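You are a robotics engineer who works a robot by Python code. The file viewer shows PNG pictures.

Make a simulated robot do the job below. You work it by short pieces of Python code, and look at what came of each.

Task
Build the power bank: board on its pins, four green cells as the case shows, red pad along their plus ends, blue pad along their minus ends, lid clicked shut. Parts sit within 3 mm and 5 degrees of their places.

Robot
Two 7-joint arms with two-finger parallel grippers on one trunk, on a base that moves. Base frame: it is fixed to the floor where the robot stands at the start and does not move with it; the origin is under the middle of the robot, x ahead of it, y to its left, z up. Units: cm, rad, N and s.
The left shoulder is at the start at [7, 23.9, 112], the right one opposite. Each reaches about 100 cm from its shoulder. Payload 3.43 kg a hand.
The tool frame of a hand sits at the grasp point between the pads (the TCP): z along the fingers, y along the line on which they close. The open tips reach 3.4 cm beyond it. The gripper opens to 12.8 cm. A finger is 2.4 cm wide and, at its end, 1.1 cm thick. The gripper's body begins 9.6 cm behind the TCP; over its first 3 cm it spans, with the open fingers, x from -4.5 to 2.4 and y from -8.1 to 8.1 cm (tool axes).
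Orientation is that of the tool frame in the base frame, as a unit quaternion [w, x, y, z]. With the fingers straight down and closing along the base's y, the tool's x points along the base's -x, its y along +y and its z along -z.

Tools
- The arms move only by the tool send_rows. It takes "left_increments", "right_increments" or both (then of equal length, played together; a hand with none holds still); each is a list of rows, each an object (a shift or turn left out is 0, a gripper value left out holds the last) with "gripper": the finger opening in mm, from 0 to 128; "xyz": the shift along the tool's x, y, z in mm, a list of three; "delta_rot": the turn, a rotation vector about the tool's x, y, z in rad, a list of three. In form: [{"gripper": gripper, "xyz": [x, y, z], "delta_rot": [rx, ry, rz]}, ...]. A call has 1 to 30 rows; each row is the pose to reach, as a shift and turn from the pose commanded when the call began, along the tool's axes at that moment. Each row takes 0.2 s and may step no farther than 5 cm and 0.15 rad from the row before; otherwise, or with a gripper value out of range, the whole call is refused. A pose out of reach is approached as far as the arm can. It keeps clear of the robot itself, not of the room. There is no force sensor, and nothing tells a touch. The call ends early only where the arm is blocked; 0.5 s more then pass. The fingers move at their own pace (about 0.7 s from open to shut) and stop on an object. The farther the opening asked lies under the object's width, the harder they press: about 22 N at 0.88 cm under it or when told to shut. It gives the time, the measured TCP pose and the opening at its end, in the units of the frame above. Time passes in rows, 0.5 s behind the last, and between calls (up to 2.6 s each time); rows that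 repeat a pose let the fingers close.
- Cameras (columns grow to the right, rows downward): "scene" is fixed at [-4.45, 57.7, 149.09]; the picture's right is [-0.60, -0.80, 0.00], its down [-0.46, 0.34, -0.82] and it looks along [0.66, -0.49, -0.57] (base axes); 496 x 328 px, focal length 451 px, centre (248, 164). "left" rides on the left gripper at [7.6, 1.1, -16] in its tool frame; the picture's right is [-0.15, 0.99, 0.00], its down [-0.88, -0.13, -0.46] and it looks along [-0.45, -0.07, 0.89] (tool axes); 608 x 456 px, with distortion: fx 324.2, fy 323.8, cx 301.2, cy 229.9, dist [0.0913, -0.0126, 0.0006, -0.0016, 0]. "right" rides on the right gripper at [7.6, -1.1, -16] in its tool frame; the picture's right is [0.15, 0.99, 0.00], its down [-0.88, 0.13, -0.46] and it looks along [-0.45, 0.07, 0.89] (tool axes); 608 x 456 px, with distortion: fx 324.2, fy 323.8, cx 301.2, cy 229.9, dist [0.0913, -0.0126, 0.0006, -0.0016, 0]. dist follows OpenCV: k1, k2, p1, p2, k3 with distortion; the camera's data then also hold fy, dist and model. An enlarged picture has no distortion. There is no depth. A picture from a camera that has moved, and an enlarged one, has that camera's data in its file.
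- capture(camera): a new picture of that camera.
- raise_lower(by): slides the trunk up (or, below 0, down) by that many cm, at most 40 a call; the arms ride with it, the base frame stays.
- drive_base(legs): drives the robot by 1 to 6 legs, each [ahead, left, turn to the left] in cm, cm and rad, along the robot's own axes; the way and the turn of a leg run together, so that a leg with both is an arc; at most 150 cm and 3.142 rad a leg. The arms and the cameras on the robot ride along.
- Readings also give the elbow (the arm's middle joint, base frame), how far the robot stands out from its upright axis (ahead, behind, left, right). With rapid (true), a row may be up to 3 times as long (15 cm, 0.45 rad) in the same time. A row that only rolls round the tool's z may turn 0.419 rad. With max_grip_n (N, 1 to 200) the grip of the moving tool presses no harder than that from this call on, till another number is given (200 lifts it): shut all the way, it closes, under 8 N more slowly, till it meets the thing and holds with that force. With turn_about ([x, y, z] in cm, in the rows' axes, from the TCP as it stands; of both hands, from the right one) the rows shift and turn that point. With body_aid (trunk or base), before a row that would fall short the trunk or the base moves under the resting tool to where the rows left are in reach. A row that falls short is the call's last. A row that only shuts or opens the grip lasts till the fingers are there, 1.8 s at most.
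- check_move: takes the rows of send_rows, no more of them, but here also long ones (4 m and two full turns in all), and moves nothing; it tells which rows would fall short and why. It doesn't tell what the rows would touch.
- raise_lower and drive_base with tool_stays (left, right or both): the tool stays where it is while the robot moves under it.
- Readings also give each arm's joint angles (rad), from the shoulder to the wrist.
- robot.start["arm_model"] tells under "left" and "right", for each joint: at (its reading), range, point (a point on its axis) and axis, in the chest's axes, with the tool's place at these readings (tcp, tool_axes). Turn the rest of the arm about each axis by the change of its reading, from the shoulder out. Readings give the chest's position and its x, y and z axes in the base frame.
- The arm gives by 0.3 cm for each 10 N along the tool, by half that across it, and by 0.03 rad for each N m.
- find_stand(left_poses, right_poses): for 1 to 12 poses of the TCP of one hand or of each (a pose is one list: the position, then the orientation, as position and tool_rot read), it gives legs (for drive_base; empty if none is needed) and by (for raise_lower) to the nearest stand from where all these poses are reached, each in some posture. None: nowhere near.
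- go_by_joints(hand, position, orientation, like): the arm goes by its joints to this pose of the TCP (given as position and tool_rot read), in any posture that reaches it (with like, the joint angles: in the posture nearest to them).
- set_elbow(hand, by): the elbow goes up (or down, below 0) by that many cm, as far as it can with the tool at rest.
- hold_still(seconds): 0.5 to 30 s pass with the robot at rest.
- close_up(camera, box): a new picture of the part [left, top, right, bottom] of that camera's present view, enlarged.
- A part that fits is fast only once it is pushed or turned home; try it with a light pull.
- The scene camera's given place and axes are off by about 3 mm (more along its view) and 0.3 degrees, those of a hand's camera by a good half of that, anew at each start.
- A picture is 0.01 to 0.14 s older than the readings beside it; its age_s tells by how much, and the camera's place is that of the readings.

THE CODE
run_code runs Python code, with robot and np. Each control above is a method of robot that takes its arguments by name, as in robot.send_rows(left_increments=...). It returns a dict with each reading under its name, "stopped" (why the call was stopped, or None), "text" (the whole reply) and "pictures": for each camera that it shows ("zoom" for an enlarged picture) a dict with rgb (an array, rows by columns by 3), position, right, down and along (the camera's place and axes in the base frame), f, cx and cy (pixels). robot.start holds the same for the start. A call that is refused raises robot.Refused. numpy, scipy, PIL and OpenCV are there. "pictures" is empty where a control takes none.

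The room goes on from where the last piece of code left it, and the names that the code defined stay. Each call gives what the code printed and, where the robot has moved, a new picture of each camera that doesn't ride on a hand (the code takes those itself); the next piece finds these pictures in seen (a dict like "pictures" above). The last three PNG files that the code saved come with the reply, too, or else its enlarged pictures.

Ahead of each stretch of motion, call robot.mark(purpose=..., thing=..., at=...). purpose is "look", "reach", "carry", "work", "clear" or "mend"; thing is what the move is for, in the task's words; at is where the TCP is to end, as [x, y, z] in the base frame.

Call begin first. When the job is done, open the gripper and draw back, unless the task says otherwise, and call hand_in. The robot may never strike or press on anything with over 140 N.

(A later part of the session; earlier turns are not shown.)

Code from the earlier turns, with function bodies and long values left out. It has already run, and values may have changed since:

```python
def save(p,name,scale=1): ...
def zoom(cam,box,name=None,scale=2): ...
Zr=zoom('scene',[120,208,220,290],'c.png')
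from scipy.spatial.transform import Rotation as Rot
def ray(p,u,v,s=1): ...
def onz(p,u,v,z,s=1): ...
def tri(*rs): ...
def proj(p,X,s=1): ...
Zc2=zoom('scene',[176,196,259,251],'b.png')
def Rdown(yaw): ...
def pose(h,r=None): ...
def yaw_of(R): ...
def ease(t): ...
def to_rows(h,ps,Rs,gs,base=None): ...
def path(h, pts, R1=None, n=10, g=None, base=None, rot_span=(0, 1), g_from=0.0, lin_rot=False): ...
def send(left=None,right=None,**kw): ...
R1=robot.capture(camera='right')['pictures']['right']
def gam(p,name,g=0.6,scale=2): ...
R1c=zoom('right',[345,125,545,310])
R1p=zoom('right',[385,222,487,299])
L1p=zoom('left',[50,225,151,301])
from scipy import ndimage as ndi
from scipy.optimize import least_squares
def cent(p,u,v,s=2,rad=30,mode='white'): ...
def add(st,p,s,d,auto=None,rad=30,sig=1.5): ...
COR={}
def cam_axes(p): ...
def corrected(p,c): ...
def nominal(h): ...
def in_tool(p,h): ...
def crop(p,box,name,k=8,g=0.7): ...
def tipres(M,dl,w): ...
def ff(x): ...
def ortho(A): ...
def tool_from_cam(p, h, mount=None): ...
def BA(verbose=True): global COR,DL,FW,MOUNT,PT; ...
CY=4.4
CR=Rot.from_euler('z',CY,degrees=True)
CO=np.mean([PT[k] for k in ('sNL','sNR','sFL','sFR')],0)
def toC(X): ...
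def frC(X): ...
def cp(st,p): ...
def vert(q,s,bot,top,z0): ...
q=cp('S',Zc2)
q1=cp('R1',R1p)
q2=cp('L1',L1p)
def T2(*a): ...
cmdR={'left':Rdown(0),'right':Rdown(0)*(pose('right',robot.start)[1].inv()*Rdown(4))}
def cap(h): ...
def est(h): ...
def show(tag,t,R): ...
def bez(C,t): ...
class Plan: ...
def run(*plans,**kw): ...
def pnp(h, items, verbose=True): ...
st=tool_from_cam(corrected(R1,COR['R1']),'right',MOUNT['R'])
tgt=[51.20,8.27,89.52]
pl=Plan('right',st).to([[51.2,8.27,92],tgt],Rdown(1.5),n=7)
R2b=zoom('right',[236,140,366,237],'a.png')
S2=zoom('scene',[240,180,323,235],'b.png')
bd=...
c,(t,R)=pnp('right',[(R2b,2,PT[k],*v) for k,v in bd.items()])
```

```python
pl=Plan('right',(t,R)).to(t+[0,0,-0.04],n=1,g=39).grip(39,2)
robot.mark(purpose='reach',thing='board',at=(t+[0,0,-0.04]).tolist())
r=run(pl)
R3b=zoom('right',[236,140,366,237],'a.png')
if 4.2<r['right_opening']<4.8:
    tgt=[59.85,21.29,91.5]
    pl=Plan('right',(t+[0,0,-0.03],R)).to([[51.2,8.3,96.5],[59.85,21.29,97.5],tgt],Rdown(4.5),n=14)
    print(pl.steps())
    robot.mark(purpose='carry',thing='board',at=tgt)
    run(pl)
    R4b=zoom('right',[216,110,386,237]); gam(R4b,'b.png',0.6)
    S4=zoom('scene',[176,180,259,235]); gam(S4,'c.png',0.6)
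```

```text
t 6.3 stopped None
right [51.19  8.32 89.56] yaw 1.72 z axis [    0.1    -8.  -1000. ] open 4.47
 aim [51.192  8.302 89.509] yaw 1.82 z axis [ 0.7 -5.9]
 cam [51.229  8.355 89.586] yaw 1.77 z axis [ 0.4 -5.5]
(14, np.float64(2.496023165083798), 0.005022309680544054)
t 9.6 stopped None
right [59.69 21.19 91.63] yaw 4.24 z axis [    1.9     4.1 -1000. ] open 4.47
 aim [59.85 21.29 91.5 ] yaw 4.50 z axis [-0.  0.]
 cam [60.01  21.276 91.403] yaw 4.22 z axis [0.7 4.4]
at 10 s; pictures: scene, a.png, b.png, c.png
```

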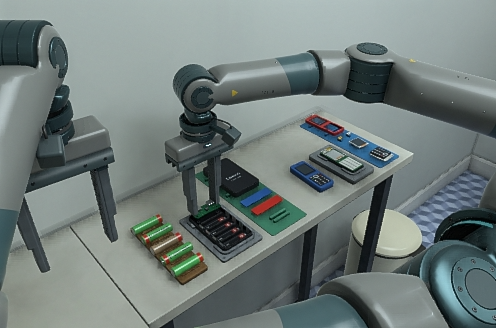

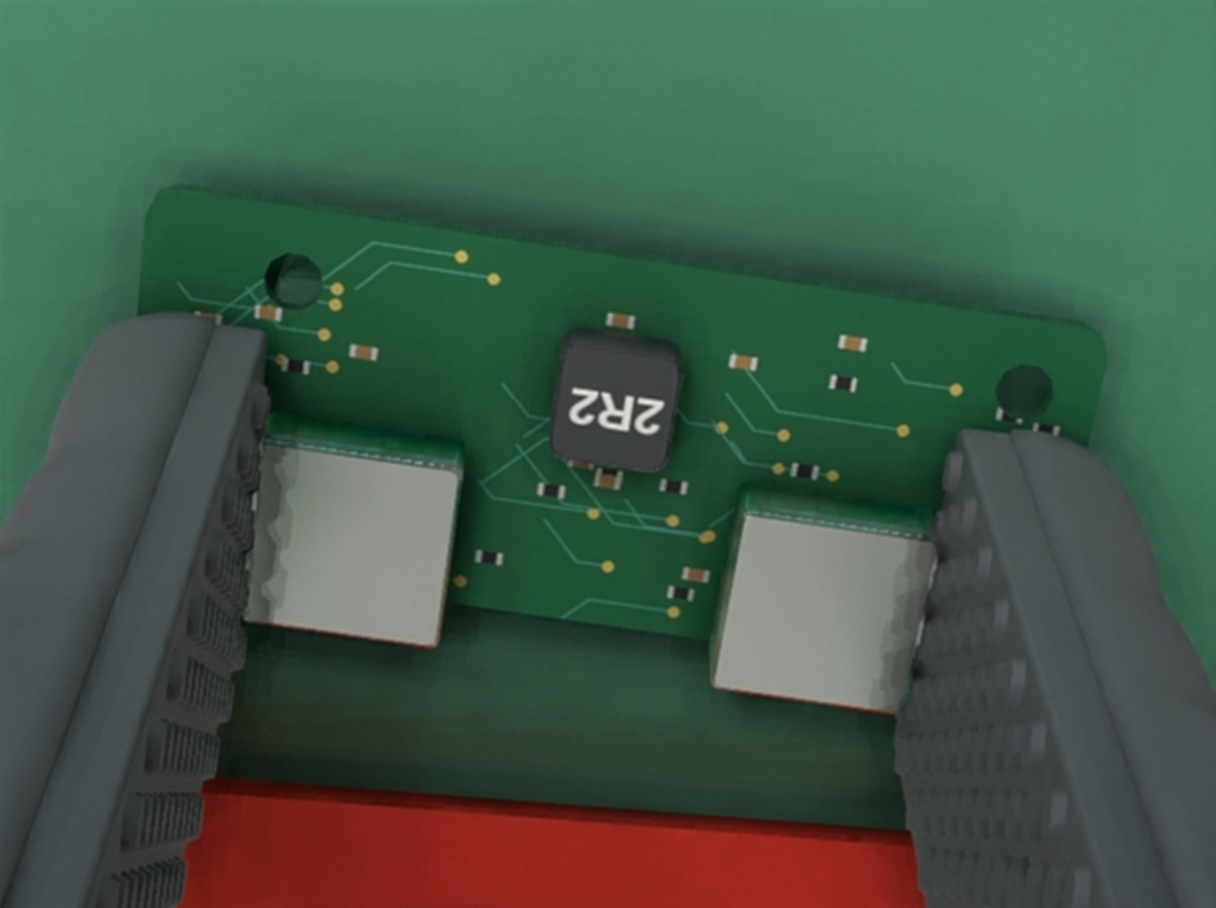

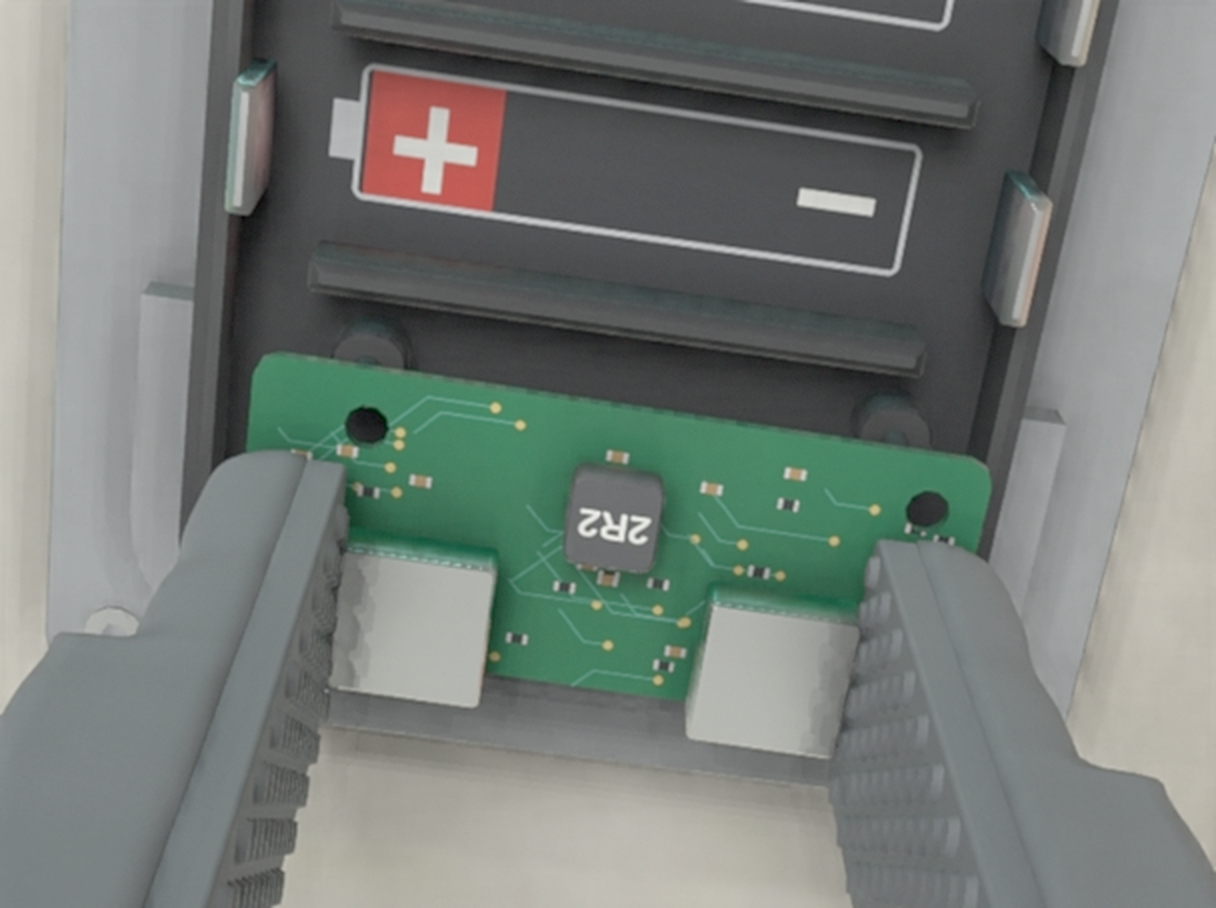

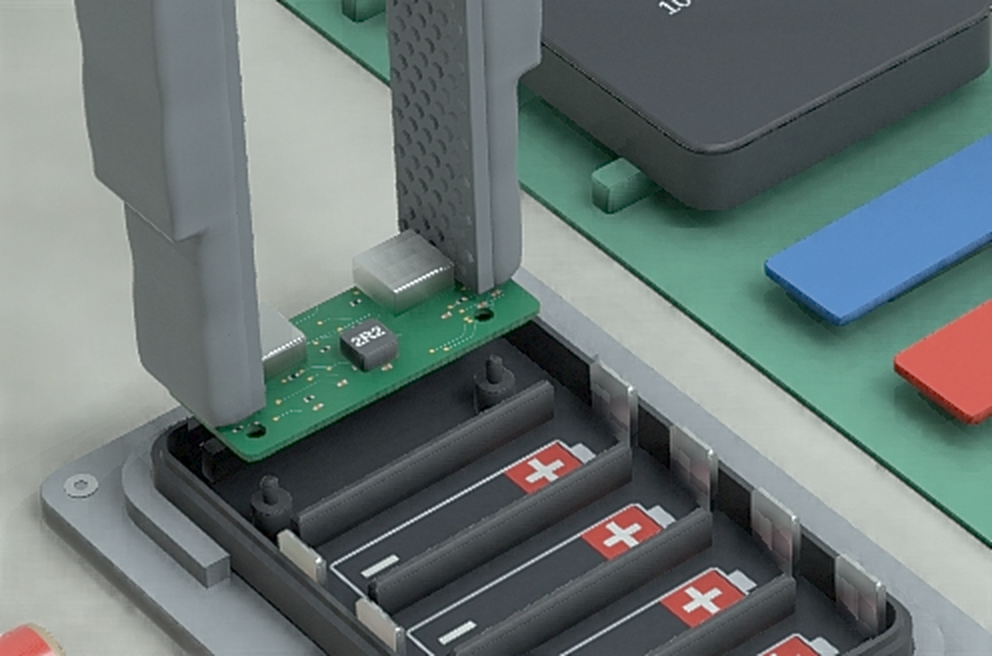

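```python
R4c=zoom('right',[190,20,430,200]); gam(R4c,'a.png',0.6)
L4p=zoom('left',[50,225,151,301]); gam(L4p,'b.png',0.5)
print(L4p['position'],L1p['position'],L4p['along'],L1p['along'])
R4d=zoom('right',[250,135,360,217]); gam(R4d,'c.png',0.45)
```

```text
[ 36.08  51.17 124.92] [ 36.05  51.19 124.9 ] [ 0.447 -0.069 -0.892] [ 0.447 -0.069 -0.892]
at 10 s; pictures: a.png, b.png, c.png
```

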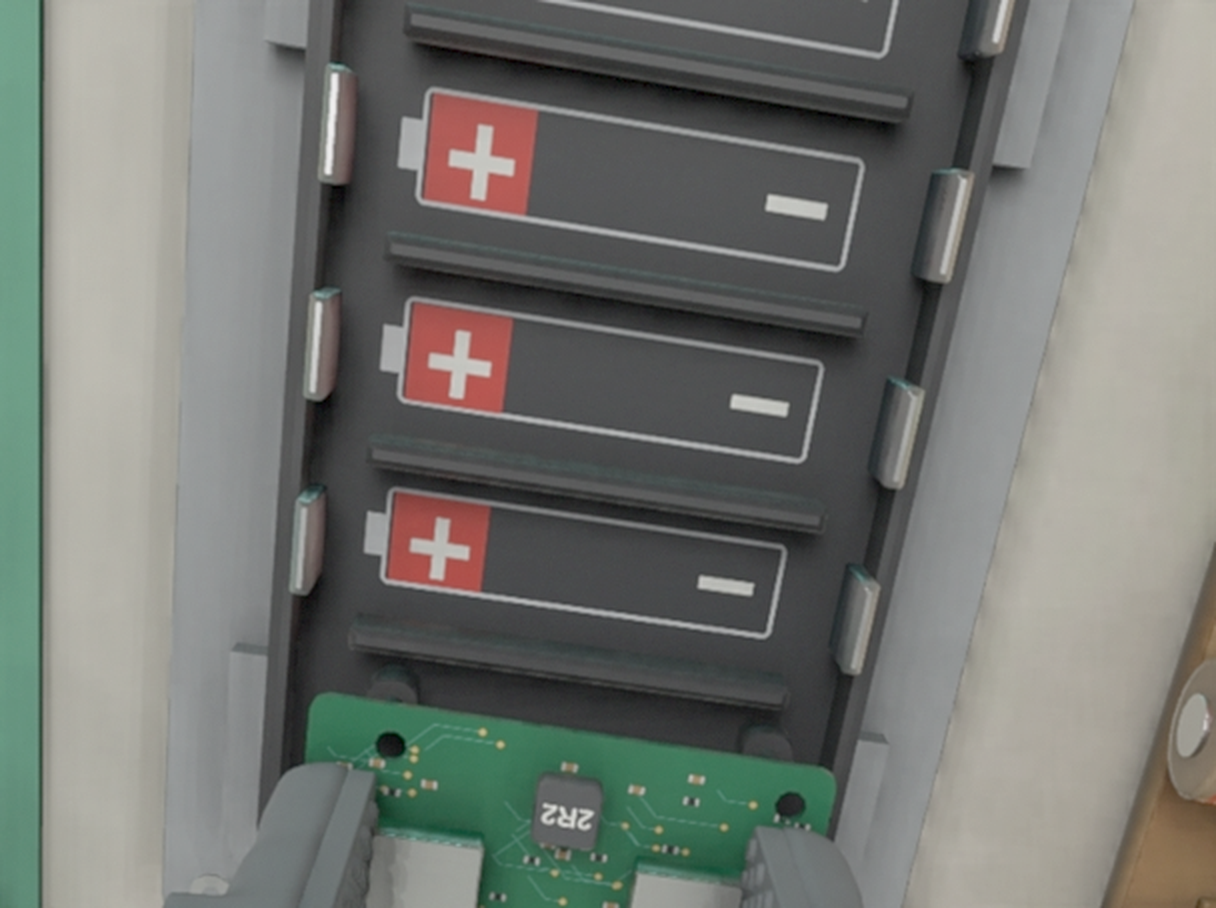

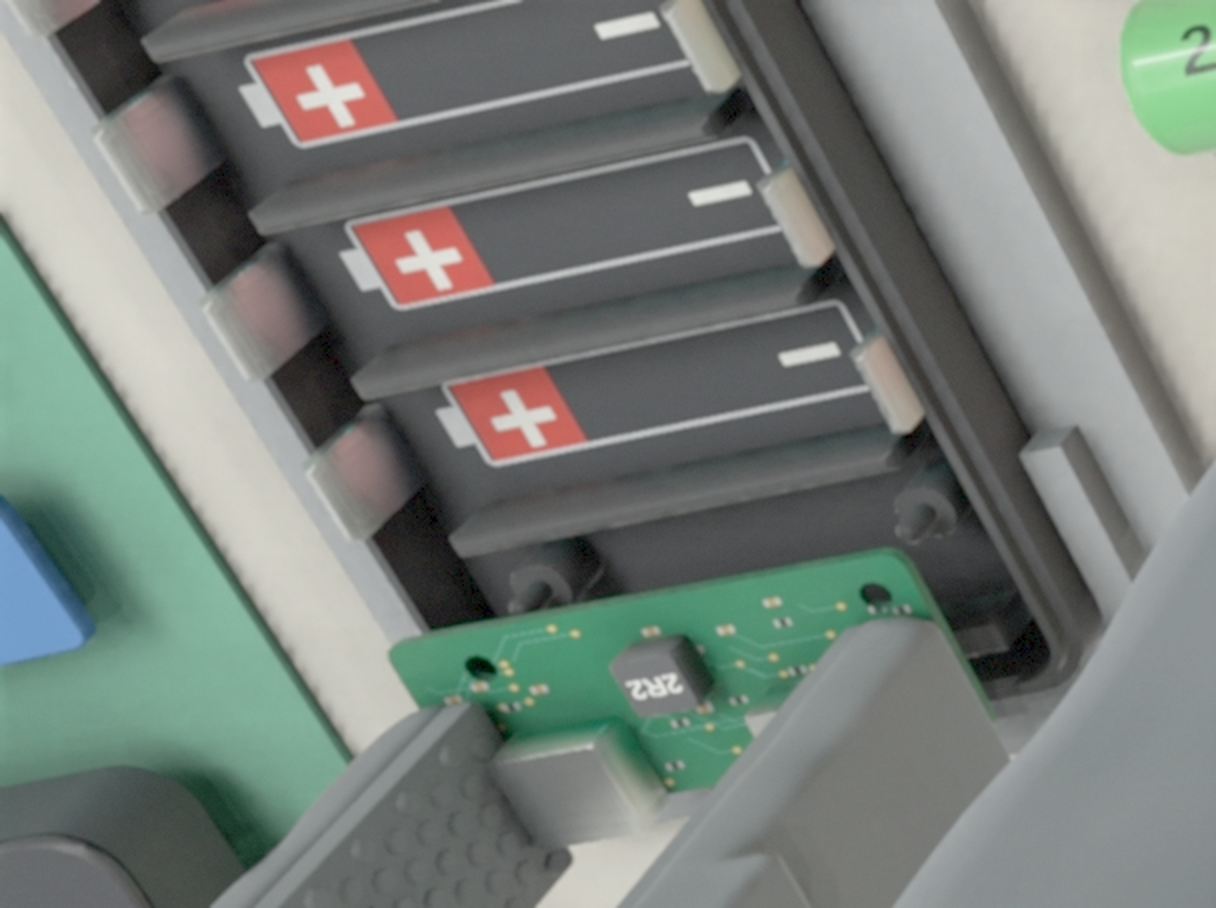

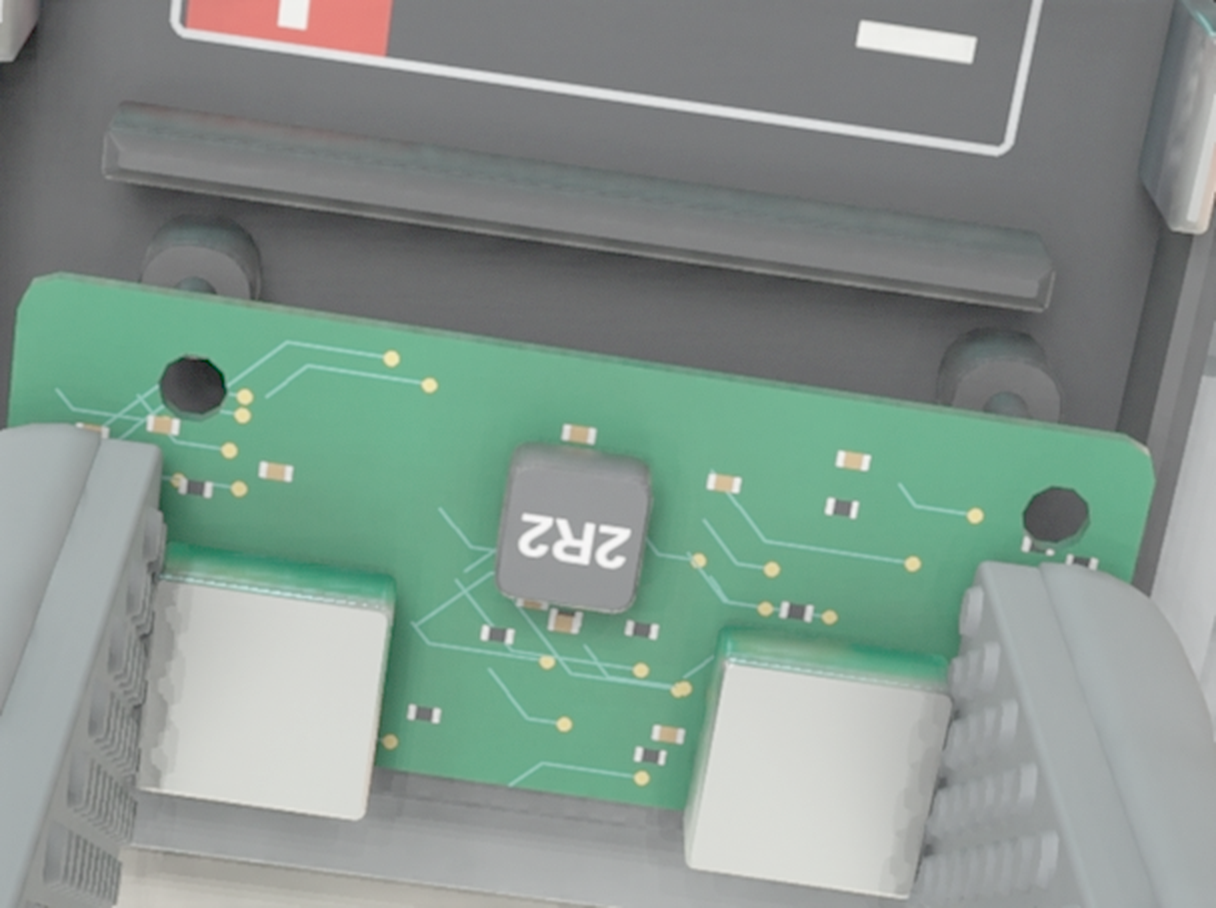

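```python
add('R4',R4c,2,dict(p2=(482,162),p3=(460,365),p4=(440,548),m2=(796,207),m3=(759,405),m4=(726,586)),'white',45)
add('R4',R4d,2,dict(postR=(197,293),postL=(1005,409),hR4=(193,386),hL4=(1056,516),r24=(574,541)),sig=2)
add('L4',L4p,2,dict(p2=(330,96),p3=(429,260),p4=(523,418),m2=(626,26),m3=(720,193),m4=(809,354)),'white',42)
add('L4',L4p,2,dict(hL4=(875,595),hR4=(481,667),r24=(655,687),postL=(925,513),postR=(541,591)))
add('S',S4,2,dict(hL4=(256,431),hR4=(484,315),r24=(368,337),postL=(270,500),postR=(494,378)))
BA()
for k in ('postL','postR','tipL','tipR','hL4','hR4','r24','p4','m4'): print(k,PT[k],toC(PT[k]))
t4,Rr4=tool_from_cam(corrected(R4c,COR['R4']),'right',MOUNT['R']); show('tool',t4,Rr4)
```

```text
mount S [-0.047 -0.353 -0.049] [ 0.172  0.021 -0.224]
mount L [ 0.073  0.096 -0.082] [-0.101  0.035 -0.022]
mount R [ 0.076 -0.026  0.06 ] [-0.182  0.02   0.102]
L0 [0.01  0.014 0.005] [-0.04  -0.002 -0.017]
L1 [0.005 0.031 0.03 ] [-0.045  0.032  0.033]
L4 [0.006 0.027 0.017] [-0.043  0.036 -0.024]
R0 [-0.02   0.006 -0.026] [-0.055 -0.022  0.052]
R1 [-0.002 -0.058  0.026] [ 0.069  0.011 -0.086]
R4 [ 0.037 -0.036 -0.047] [ 0.032  0.095 -0.087]
S [-0. -0. -0.] [ 0.  0. -0.]
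rms 1.3992507936923608 0.11701756020599059 1.1549733467099825
  big S postL [ 0.795 -3.107]
  big S uLnl [3.619 0.135]
  big L1 postR [ 0.109 -3.258]
  big L1 ribFL [0.203 7.835]
  big L1 ribFRb [-2.341 -2.593]
  big R4 postR [-0.352  3.111]
  big xt R1 [-1.924 -0.174]
  big xt R1 [ 0.041 -0.468]
  big xt L1 [-0.299 -0.895]
  big xt L1 [0.291 0.739]
postL [58.183 23.808 86.27 ] [ 3.713  2.694 86.27 ]
postR [58.556 18.911 86.276] [ 3.709 -2.217 86.276]
tipL [58.189 23.803 86.653] [ 3.719  2.688 86.653]
tipR [58.569 18.899 86.653] [ 3.721 -2.231 86.653]
hL4 [58.279 23.945 87.858] [ 3.819  2.823 87.858]
hR4 [58.619 19.032 87.793] [ 3.781 -2.101 87.793]
r24 [58.887 21.272 88.246] [ 4.22   0.111 88.246]
p4 [56.66  19.131 85.57 ] [ 1.836 -1.853 85.57 ]
m4 [56.299 22.8   85.568] [ 1.758  1.833 85.568]
tool [59.935 21.327 91.424] yaw 4.34 z axis [-0.   5.1]
at 10 s; pictures: none, as the robot has not moved
```

```python
d=CR.apply([-0.08,-0.125,-0.76])
pl=Plan('right',(t4,Rr4)).to([t4+d*[1,1,0.4],t4+d],Rot.from_euler('z',0.3,degrees=True)*Rr4,n=4)
robot.mark(purpose='carry',thing='board',at=(t4+d).tolist())
run(pl)
def marks(h,st,box,names,rad=45):
    p=zoom(h,box); q=corrected(p,MOUNT[h[0].upper()]); items=[]
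    for k in names:
        u,v=proj(q,PT[k],2)[0]
        if not(40<u<p['rgb'].shape[1]*2-40 and 40<v<p['rgb'].shape[0]*2-40): continue
        im=p['rgb'].min(2).astype(float); r=int(rad/2*1.2); x,y=int(u/2),int(v/2)
        x0,y0=max(x-r,0),max(y-r,0); w=im[y0:y+r,x0:x+r]
        lab,n=ndi.label(w>(np.percentile(w,99.5)+np.median(w))/2)
        if n==0: continue
        cs=ndi.center_of_mass(lab>0,lab,range(1,n+1)); sz=ndi.sum(lab>0,lab,range(1,n+1))
        j=np.argmin([np.hypot(c[1]+x0-x,c[0]+y0-y)+(1e3 if s<15 else 0) for c,s in zip(cs,sz)])
        U,V=cent(p,(cs[j][1]+x0+.5)*2,(cs[j][0]+y0+.5)*2,2,rad)
        items.append((p,2,PT[k],U,V))
    return items
it=marks('right','R5',[190,20,430,200],['p2','p3','p4','m2','m3','m4'])
c5,(t5,Rr5)=pnp('right',it); show('tool',t5,Rr5)
for k in ('hL4','hR4'): print(k,toC(t5+Rr5.apply(Rr4.inv().apply(PT[k]-t4))))
R5d=zoom('right',[250,135,360,217]); gam(R5d,'a.png',0.45)
L5p=zoom('left',[50,225,151,301]); gam(L5p,'b.png',0.5)
S5=zoom('scene',[176,180,259,235]); gam(S5,'c.png',0.6)
```

```text
t 10.7 stopped None
right [59.78 21.15 90.78] yaw 4.24 z axis [    1.9     2.1 -1000. ] open 4.47
 aim [59.865 21.196 90.664] yaw 4.64 z axis [-0.   5.1]
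 cam [59.847 21.248 90.667] yaw 4.34 z axis [2.6 4.1]
pnp d [-0.01  -0.021 -0.015] [ 0.017 -0.008 -0.011] res [ 0.2 -0.1  0.1  0.1 -0.   0.3 -0.  -0.1 -0.1 -0.1 -0.2 -0. ]
tool [59.82  21.23  90.669] yaw 4.35 z axis [2.4 3.8]
hL4 [ 3.705  2.729 87.096]
hR4 [ 3.669 -2.195 87.037]
at 11 s; pictures: scene, a.png, b.png, c.png
```

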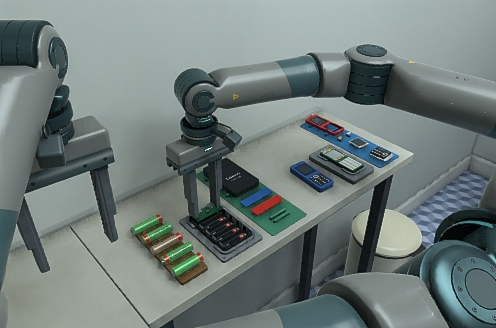

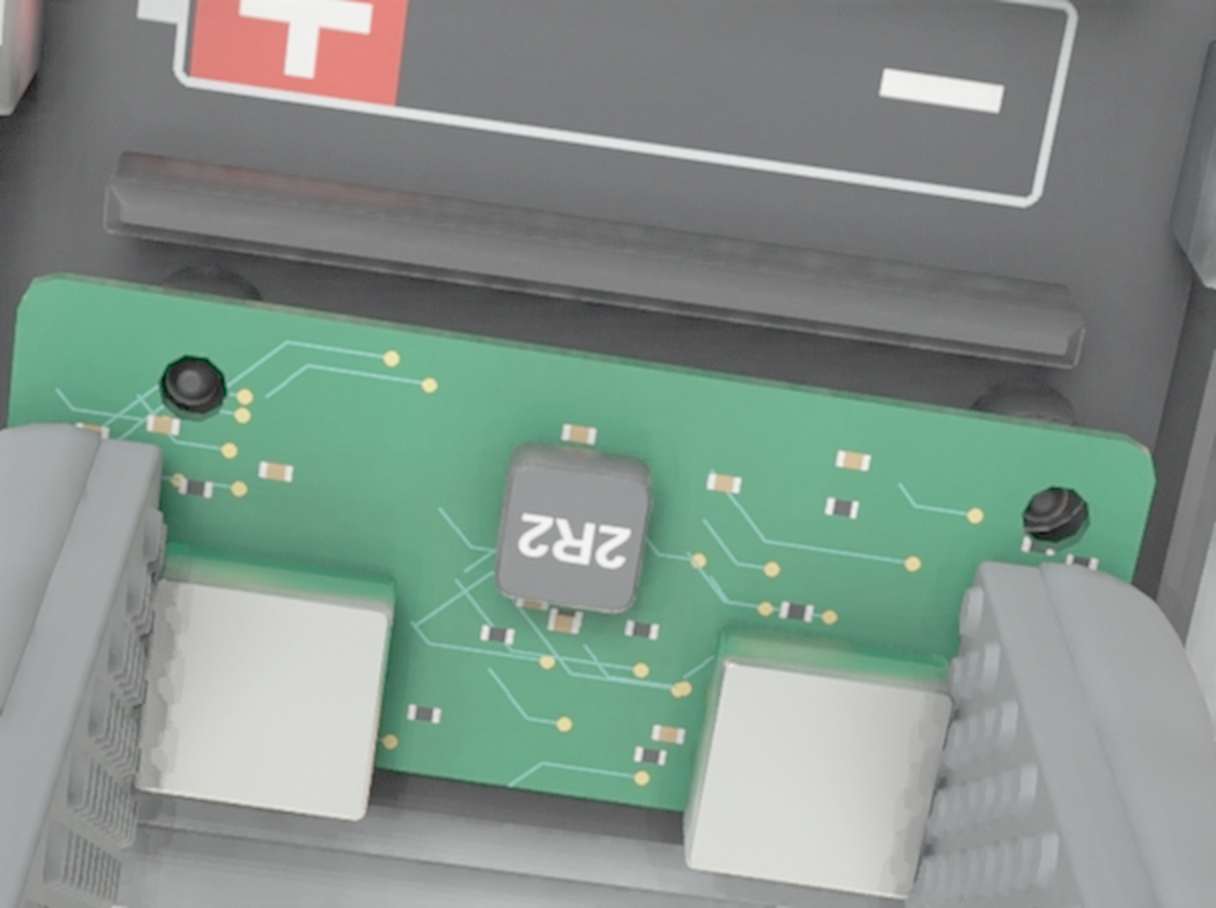

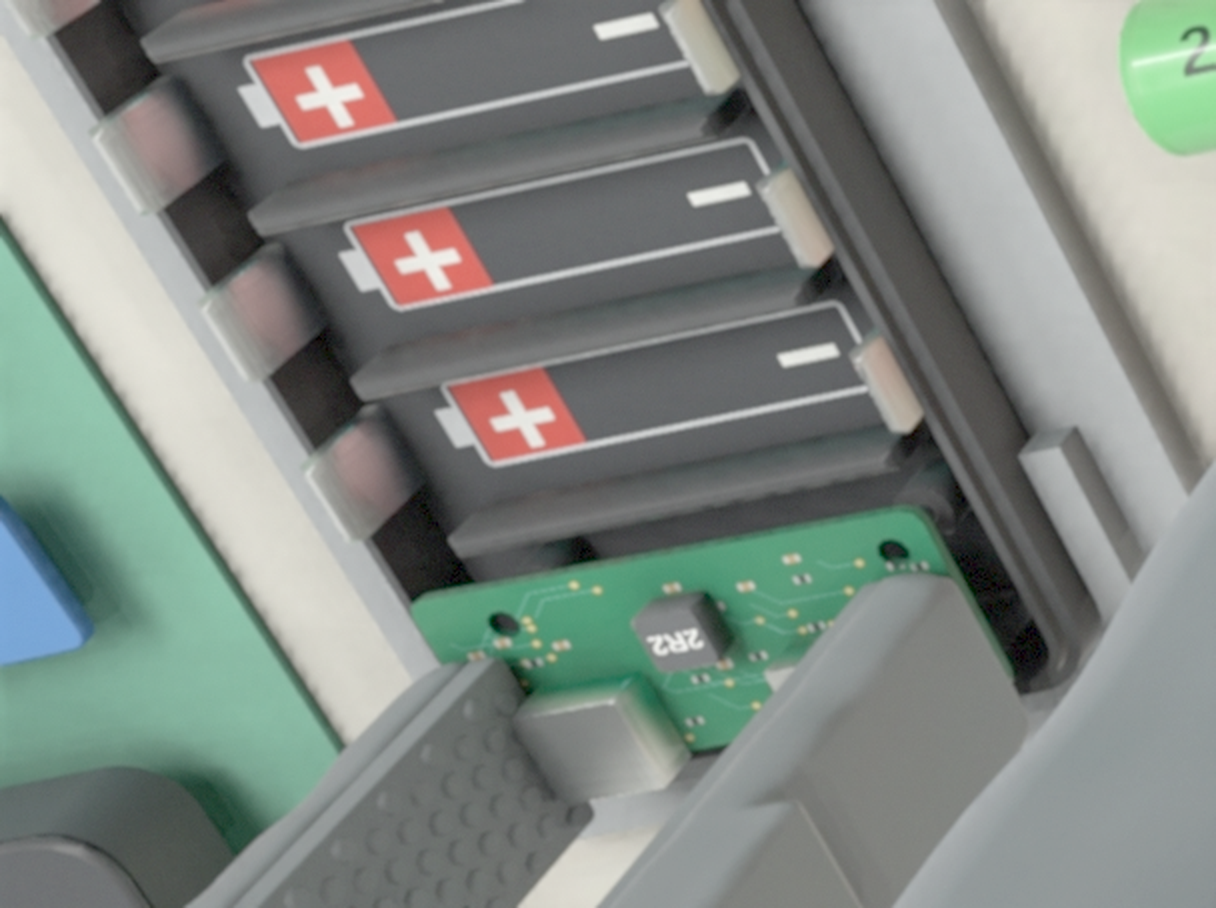

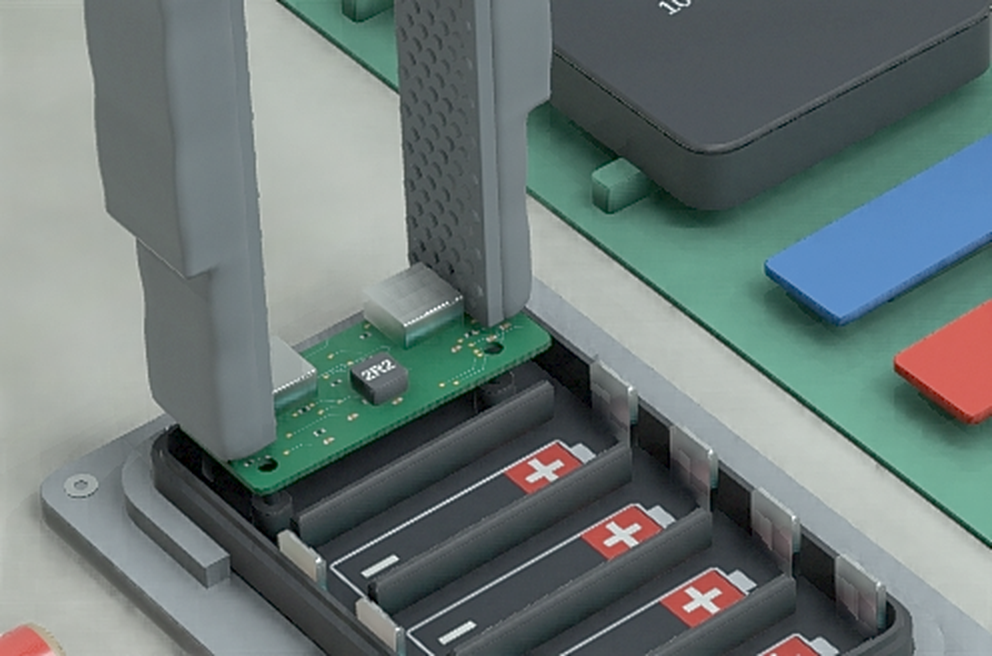

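```python
d=CR.apply([0.025,-0.03,-0.68])
pl=Plan('right',(t5,Rr5)).to([t5+d*[1,1,0.4],t5+d],n=4)
robot.mark(purpose='carry',thing='board',at=(t5+d).tolist())
run(pl)
it=marks('right','R6',[190,20,430,200],['p2','p3','p4','m2','m3','m4'])
c6,(t6,Rr6)=pnp('right',it); show('tool',t6,Rr6)
for k in ('hL4','hR4'): print(k,toC(t6+Rr6.apply(Rr4.inv().apply(PT[k]-t4))))
R6d=zoom('right',[250,135,360,217]); gam(R6d,'a.png',0.45)
S6=zoom('scene',[176,180,259,235]); gam(S6,'c.png',0.6)
```

```text
t 11.9 stopped None
right [59.78 21.14 90.11] yaw 4.24 z axis [    1.9     2.1 -1000. ] open 4.47
 aim [59.848 21.202 89.989] yaw 4.35 z axis [2.4 3.8]
 cam [59.923 21.256 90.081] yaw 4.25 z axis [3.5 2.8]
pnp d [-0.055 -0.048 -0.008] [ 0.03   0.019 -0.187] res [-0.2  0.2  0.   0.3  0.4  0.6 -0.4 -0.5 -0.1 -0.4  0.2 -0.2]
tool [59.881 21.195 90.062] yaw 4.43 z axis [3.2 1.5]
hL4 [ 3.761  2.679 86.482]
hR4 [ 3.732 -2.245 86.435]
at 12 s; pictures: scene, a.png, c.png
```

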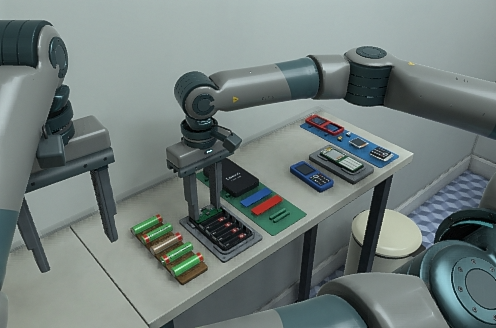

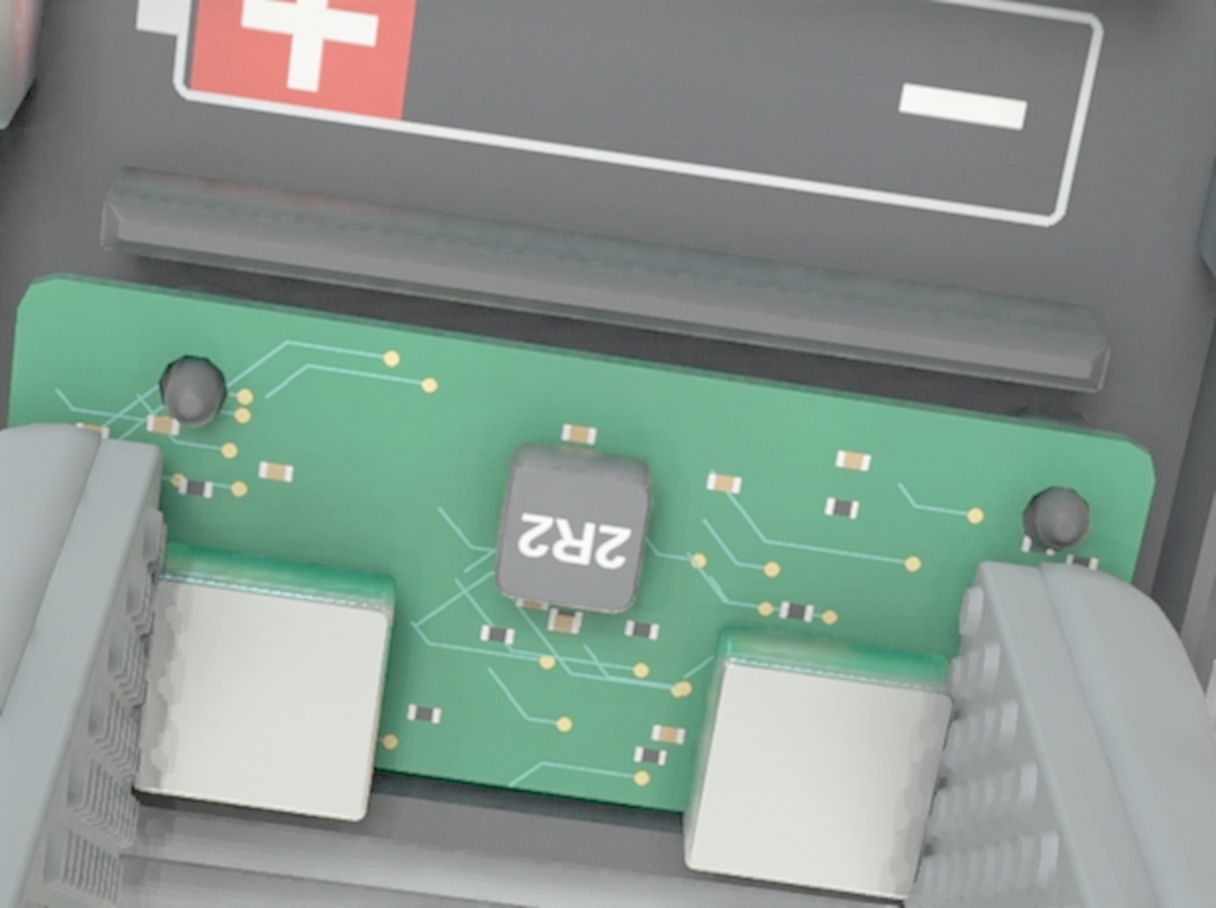

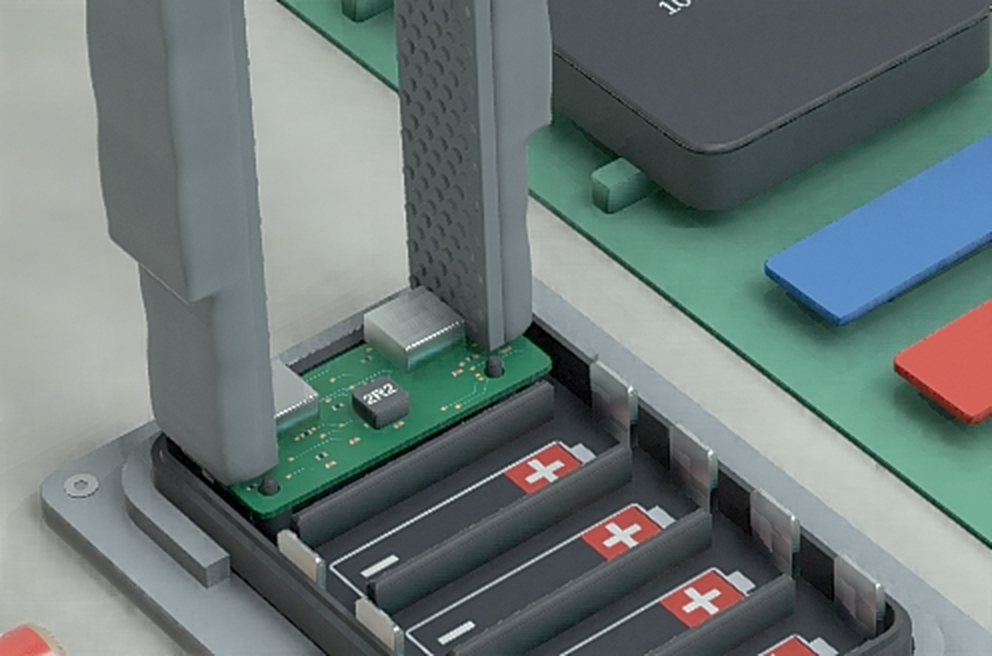

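```python
q=cp('S',Zr); q1=cp('R1',R1c)
zc=PT['nub1'][2]; print(PT['nub1'])
for k,uv in dict(c1minus=(519,522),c2nub=(436,432),c3minus=(353,347),c4nub=(279,264)).items(): print(k,onz(q,*uv,zc,2))
for k,uv in dict(c1nub=(1098,360),c2minus=(1003,547),c3nub=(919,711),c4minus=(841,863)).items(): print(k,onz(q1,*uv,zc,2))
q=cp('R4',R4c)
for uv in [(355,75),(349,170),(341,295),(334,385),(325,490),(319,575),(935,170),(915,265),(888,380),(869,470),(850,565),(832,650)]: print(uv,toC(onz(q,*uv,85.57,2)))
for uv in [(328,68),(322,180),(311,292),(306,397),(973,173),(951,282),(924,388),(903,487)]: print('top outer',uv,toC(onz(q,*uv,86.85,2)))
for uv in [(408,25),(910,103),(388,253),(862,324),(372,458),(822,522),(352,638),(786,698)]: print('rib',uv,toC(onz(q,*uv,86.3,2)))
pl=Plan('left').to([[47,36,106],[49.2,31.6,95.5]],Rdown(4),n=12)
print(robot.check_move(left_increments=pl.rows())['text'])
```

```text
[49.365 28.35  86.571]
c1minus [48.796 34.984 86.571]
c2nub [52.366 35.214 86.571]
c3minus [55.987 35.531 86.571]
c4nub [59.61  35.718 86.571]
c1nub [49.364 28.348 86.571]
c2minus [52.944 28.626 86.571]
c3nub [56.464 28.886 86.571]
c4minus [60.101 29.152 86.571]
(355, 75) [-3.217 -3.384 85.57 ]
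(349, 170) [-2.261 -3.37  85.57 ]
(341, 295) [-0.933 -3.351 85.57 ]
(334, 385) [ 0.078 -3.351 85.57 ]
(325, 490) [ 1.32  -3.362 85.57 ]
(319, 575) [ 2.374 -3.355 85.57 ]
(935, 170) [-3.241  3.342 85.57 ]
(915, 265) [-2.237  3.352 85.57 ]
(888, 380) [-0.951  3.33  85.57 ]
(869, 470) [ 0.106  3.339 85.57 ]
(850, 565) [ 1.274  3.363 85.57 ]
(832, 650) [ 2.374  3.371 85.57 ]
top outer (328, 68) [-3.188 -3.534 86.85 ]
top outer (322, 180) [-2.127 -3.514 86.85 ]
top outer (311, 292) [-0.998 -3.548 86.85 ]
top outer (306, 397) [ 0.111 -3.522 86.85 ]
top outer (973, 173) [-3.22   3.504 86.85 ]
top outer (951, 282) [-2.134  3.537 86.85 ]
top outer (924, 388) [-1.009  3.506 86.85 ]
top outer (903, 487) [ 0.091  3.525 86.85 ]
rib (408, 25) [-3.736 -2.78  86.3  ]
rib (910, 103) [-3.807  2.763 86.3  ]
rib (388, 253) [-1.493 -2.779 86.3  ]
rib (862, 324) [-1.546  2.744 86.3  ]
rib (372, 458) [ 0.748 -2.754 86.3  ]
rib (822, 522) [ 0.699  2.762 86.3  ]
rib (352, 638) [ 2.934 -2.804 86.3  ]
rib (786, 698) [ 2.904  2.774 86.3  ]
every row is in reach
at 12 s; pictures: scene
```

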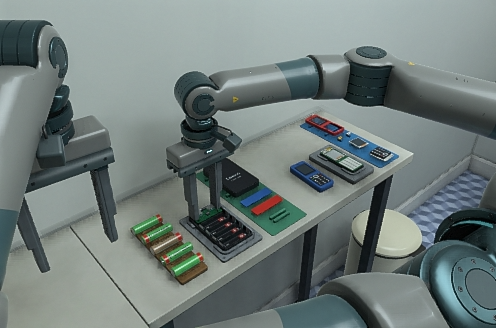

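```python
pl=Plan('right',(t6,Rr6)).to(t6+[0,0,-0.08],n=1).grip(53,1)
robot.mark(purpose='clear',thing='board',at=(t6+[0,0,-0.08]).tolist())
run(pl)
pr=Plan('right').to([[59.9,21.2,99],[56,10,99],[52.5,-3,98]],Rdown(6),n=14,g=92,g_at=0.45)
tgt=[49.1,31.68,94.5]
pl=Plan('left').to([[44,49.5,107],[49,32,104],tgt],Rdown(4.4),n=14)
print(pr.steps(),pl.steps())
robot.mark(purpose='reach',thing='green cell',at=tgt)
r=run(pl,pr); print(r['text'])
L7=cap('left'); save(L7,'a.png',2)
R7=cap('right'); save(R7,'b.png',1.5)
S7=zoom('scene',[176,196,259,251]); gam(S7,'c.png',0.6)
```

```text
t 12.5 stopped None
right [59.75 21.12 90.1 ] yaw 4.24 z axis [    2.      0.1 -1000. ] open 5.33
 aim [59.881 21.195 89.982] yaw 4.43 z axis [3.2 1.5]
 cam [59.897 21.24  90.086] yaw 4.28 z axis [4.4 1.6]
(14, np.float64(3.4183025614373013), 0.0032316789111853177) (14, np.float64(3.3059381131950745), 0.008123273374660454)
t 15.8 stopped None
left [49.27 31.67 94.61] yaw 4.24 z axis [   -2.1     1.9 -1000. ] open 8.01
right [52.4  -3.02 98.01] yaw 6.31 z axis [   -2.     -0.1 -1000. ] open 9.16
 aim [49.1  31.68 94.5 ] yaw 4.40 z axis [0. 0.]
 cam [49.204 31.571 94.419] yaw 4.38 z axis [0.2 4.2]
 aim [52.5 -3.  98. ] yaw 6.00 z axis [-0. -0.]
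 cam [52.459 -3.05  98.078] yaw 6.19 z axis [-1.1 -2. ]
time: 15.8
left_position: [49.27, 31.67, 94.61]
left_tool_rot: [-0.001, -0.037, 0.999, 0.001]
left_opening: 8.01
left_joint angles: [1.773, 1.058, -1.637, 2.149, 1.709, -1.611, 1.164]
left_elbow: [30.51, 59.69, 116.78]
right_position: [52.4, -3.02, 98.01]
right_tool_rot: [-0.001, -0.055, 0.998, 0.0]
right_opening: 9.16
right_joint angles: [1.7, 0.37, -1.463, 1.895, -1.408, 1.679, -1.71]
right_elbow: [47.32, -36.61, 117.59]
left joints allow a turn about the tool's z of: [4.189, -1.745]
right joints allow a turn about the tool's z of: [5.411, -1.222]
trunk travel left (down, up): [-60.0, 34.0]
robot x, y, heading: [0.25, -0.13, -0.002]
stands out: [57.9, 29.9, 67.0, 42.8]
chest position: [0.45, 0.2, 112.2]
chest axes: [[1.0, 0.0, -0.004], [0.0, 1.0, -0.0012], [0.004, 0.0012, 1.0]]
at 16 s; pictures: scene, a.png, b.png, c.png
```

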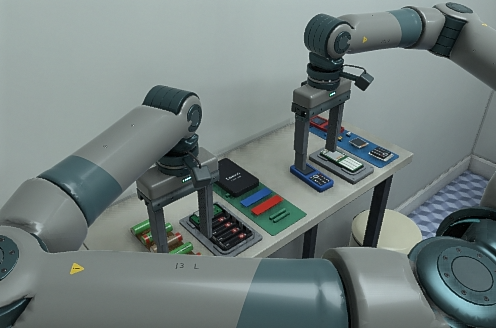

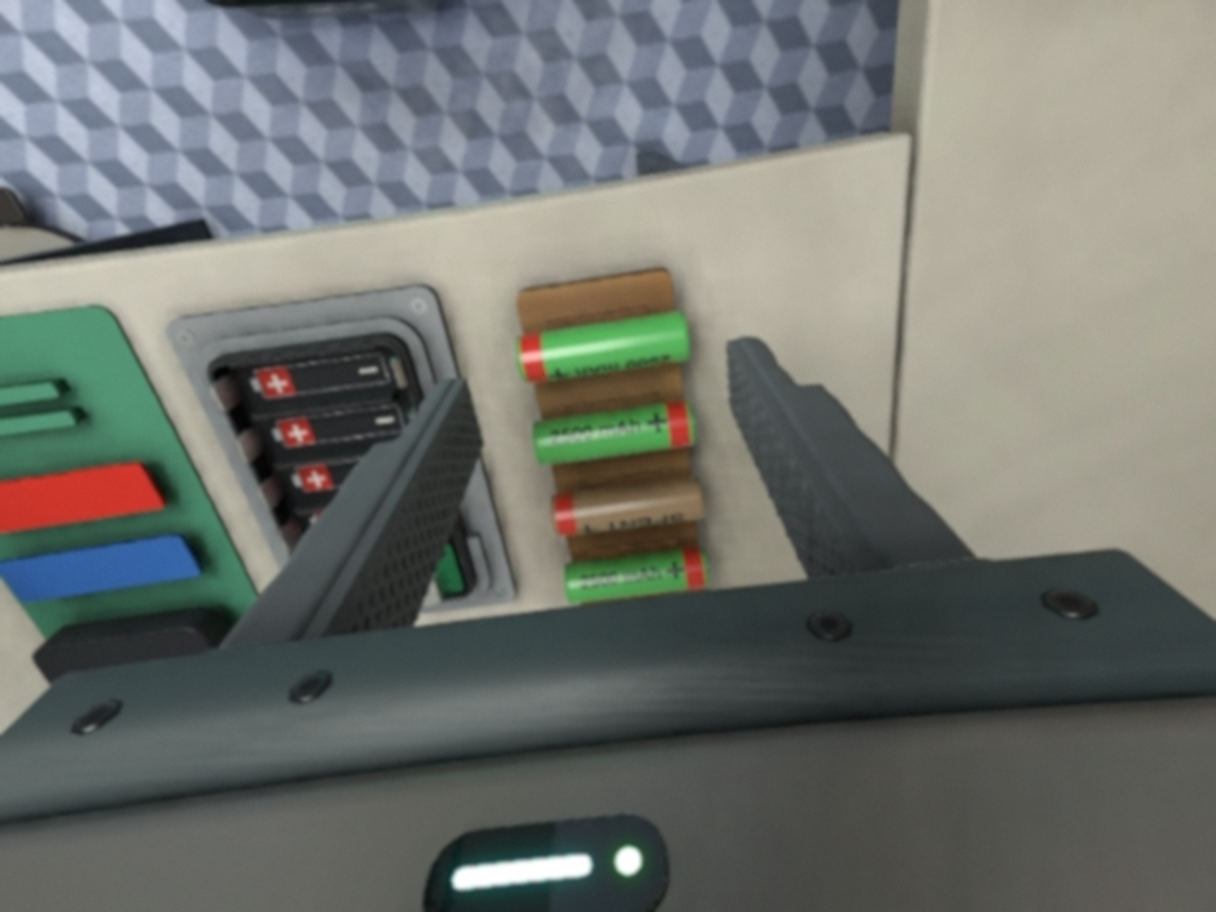

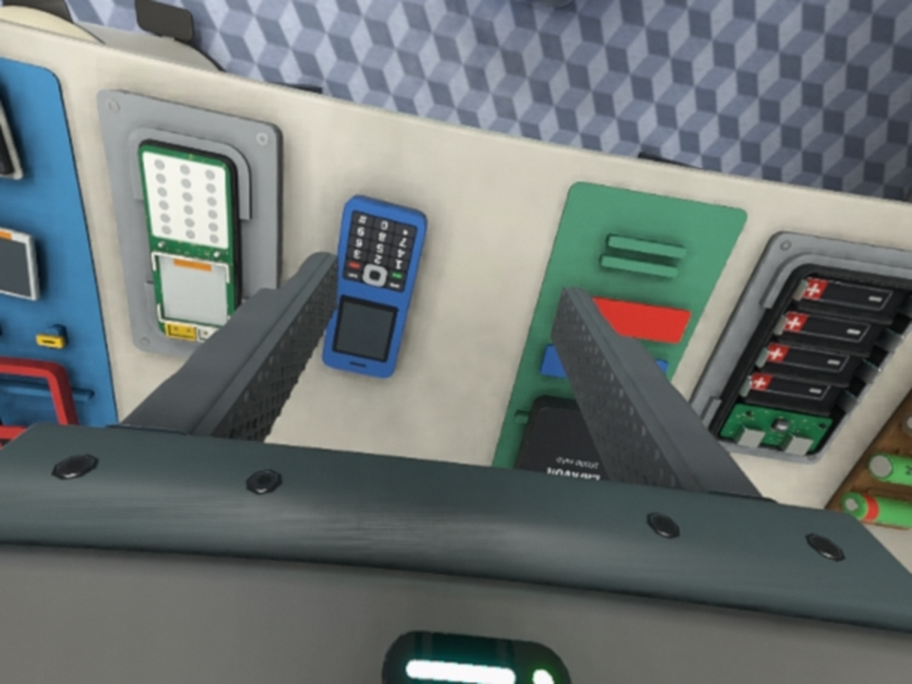

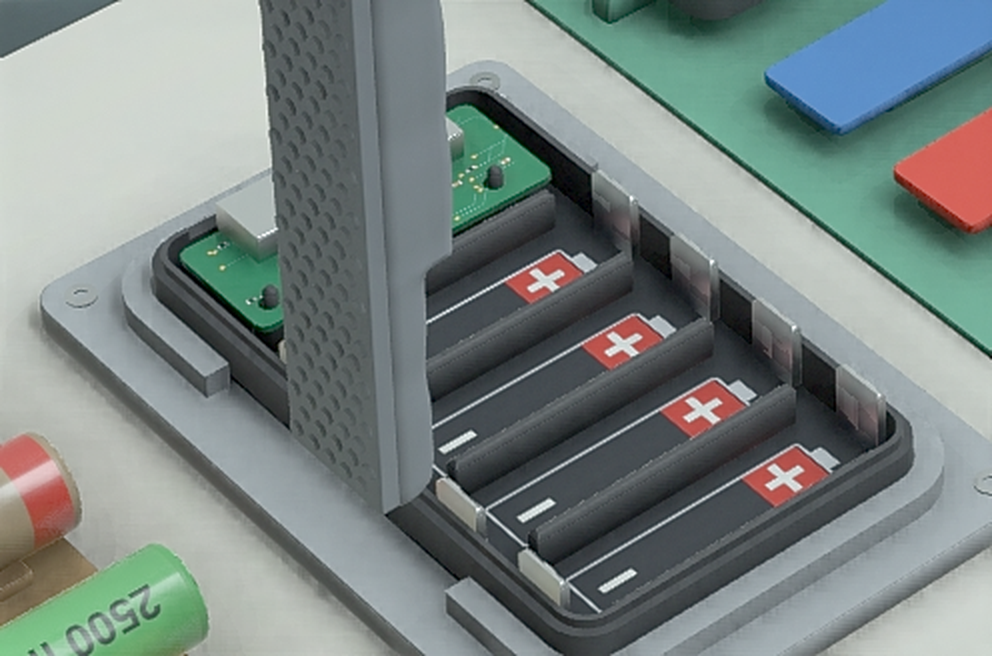

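```python
L7c=zoom('left',[70,125,370,320]); gam(L7c,'a.png',0.8)
L7d=zoom('left',[245,135,365,240]); gam(L7d,'b.png',0.8)
R7c=zoom('right',[450,140,608,360]); gam(R7c,'c.png',0.7)
```

```text
at 16 s; pictures: a.png, b.png, c.png
```

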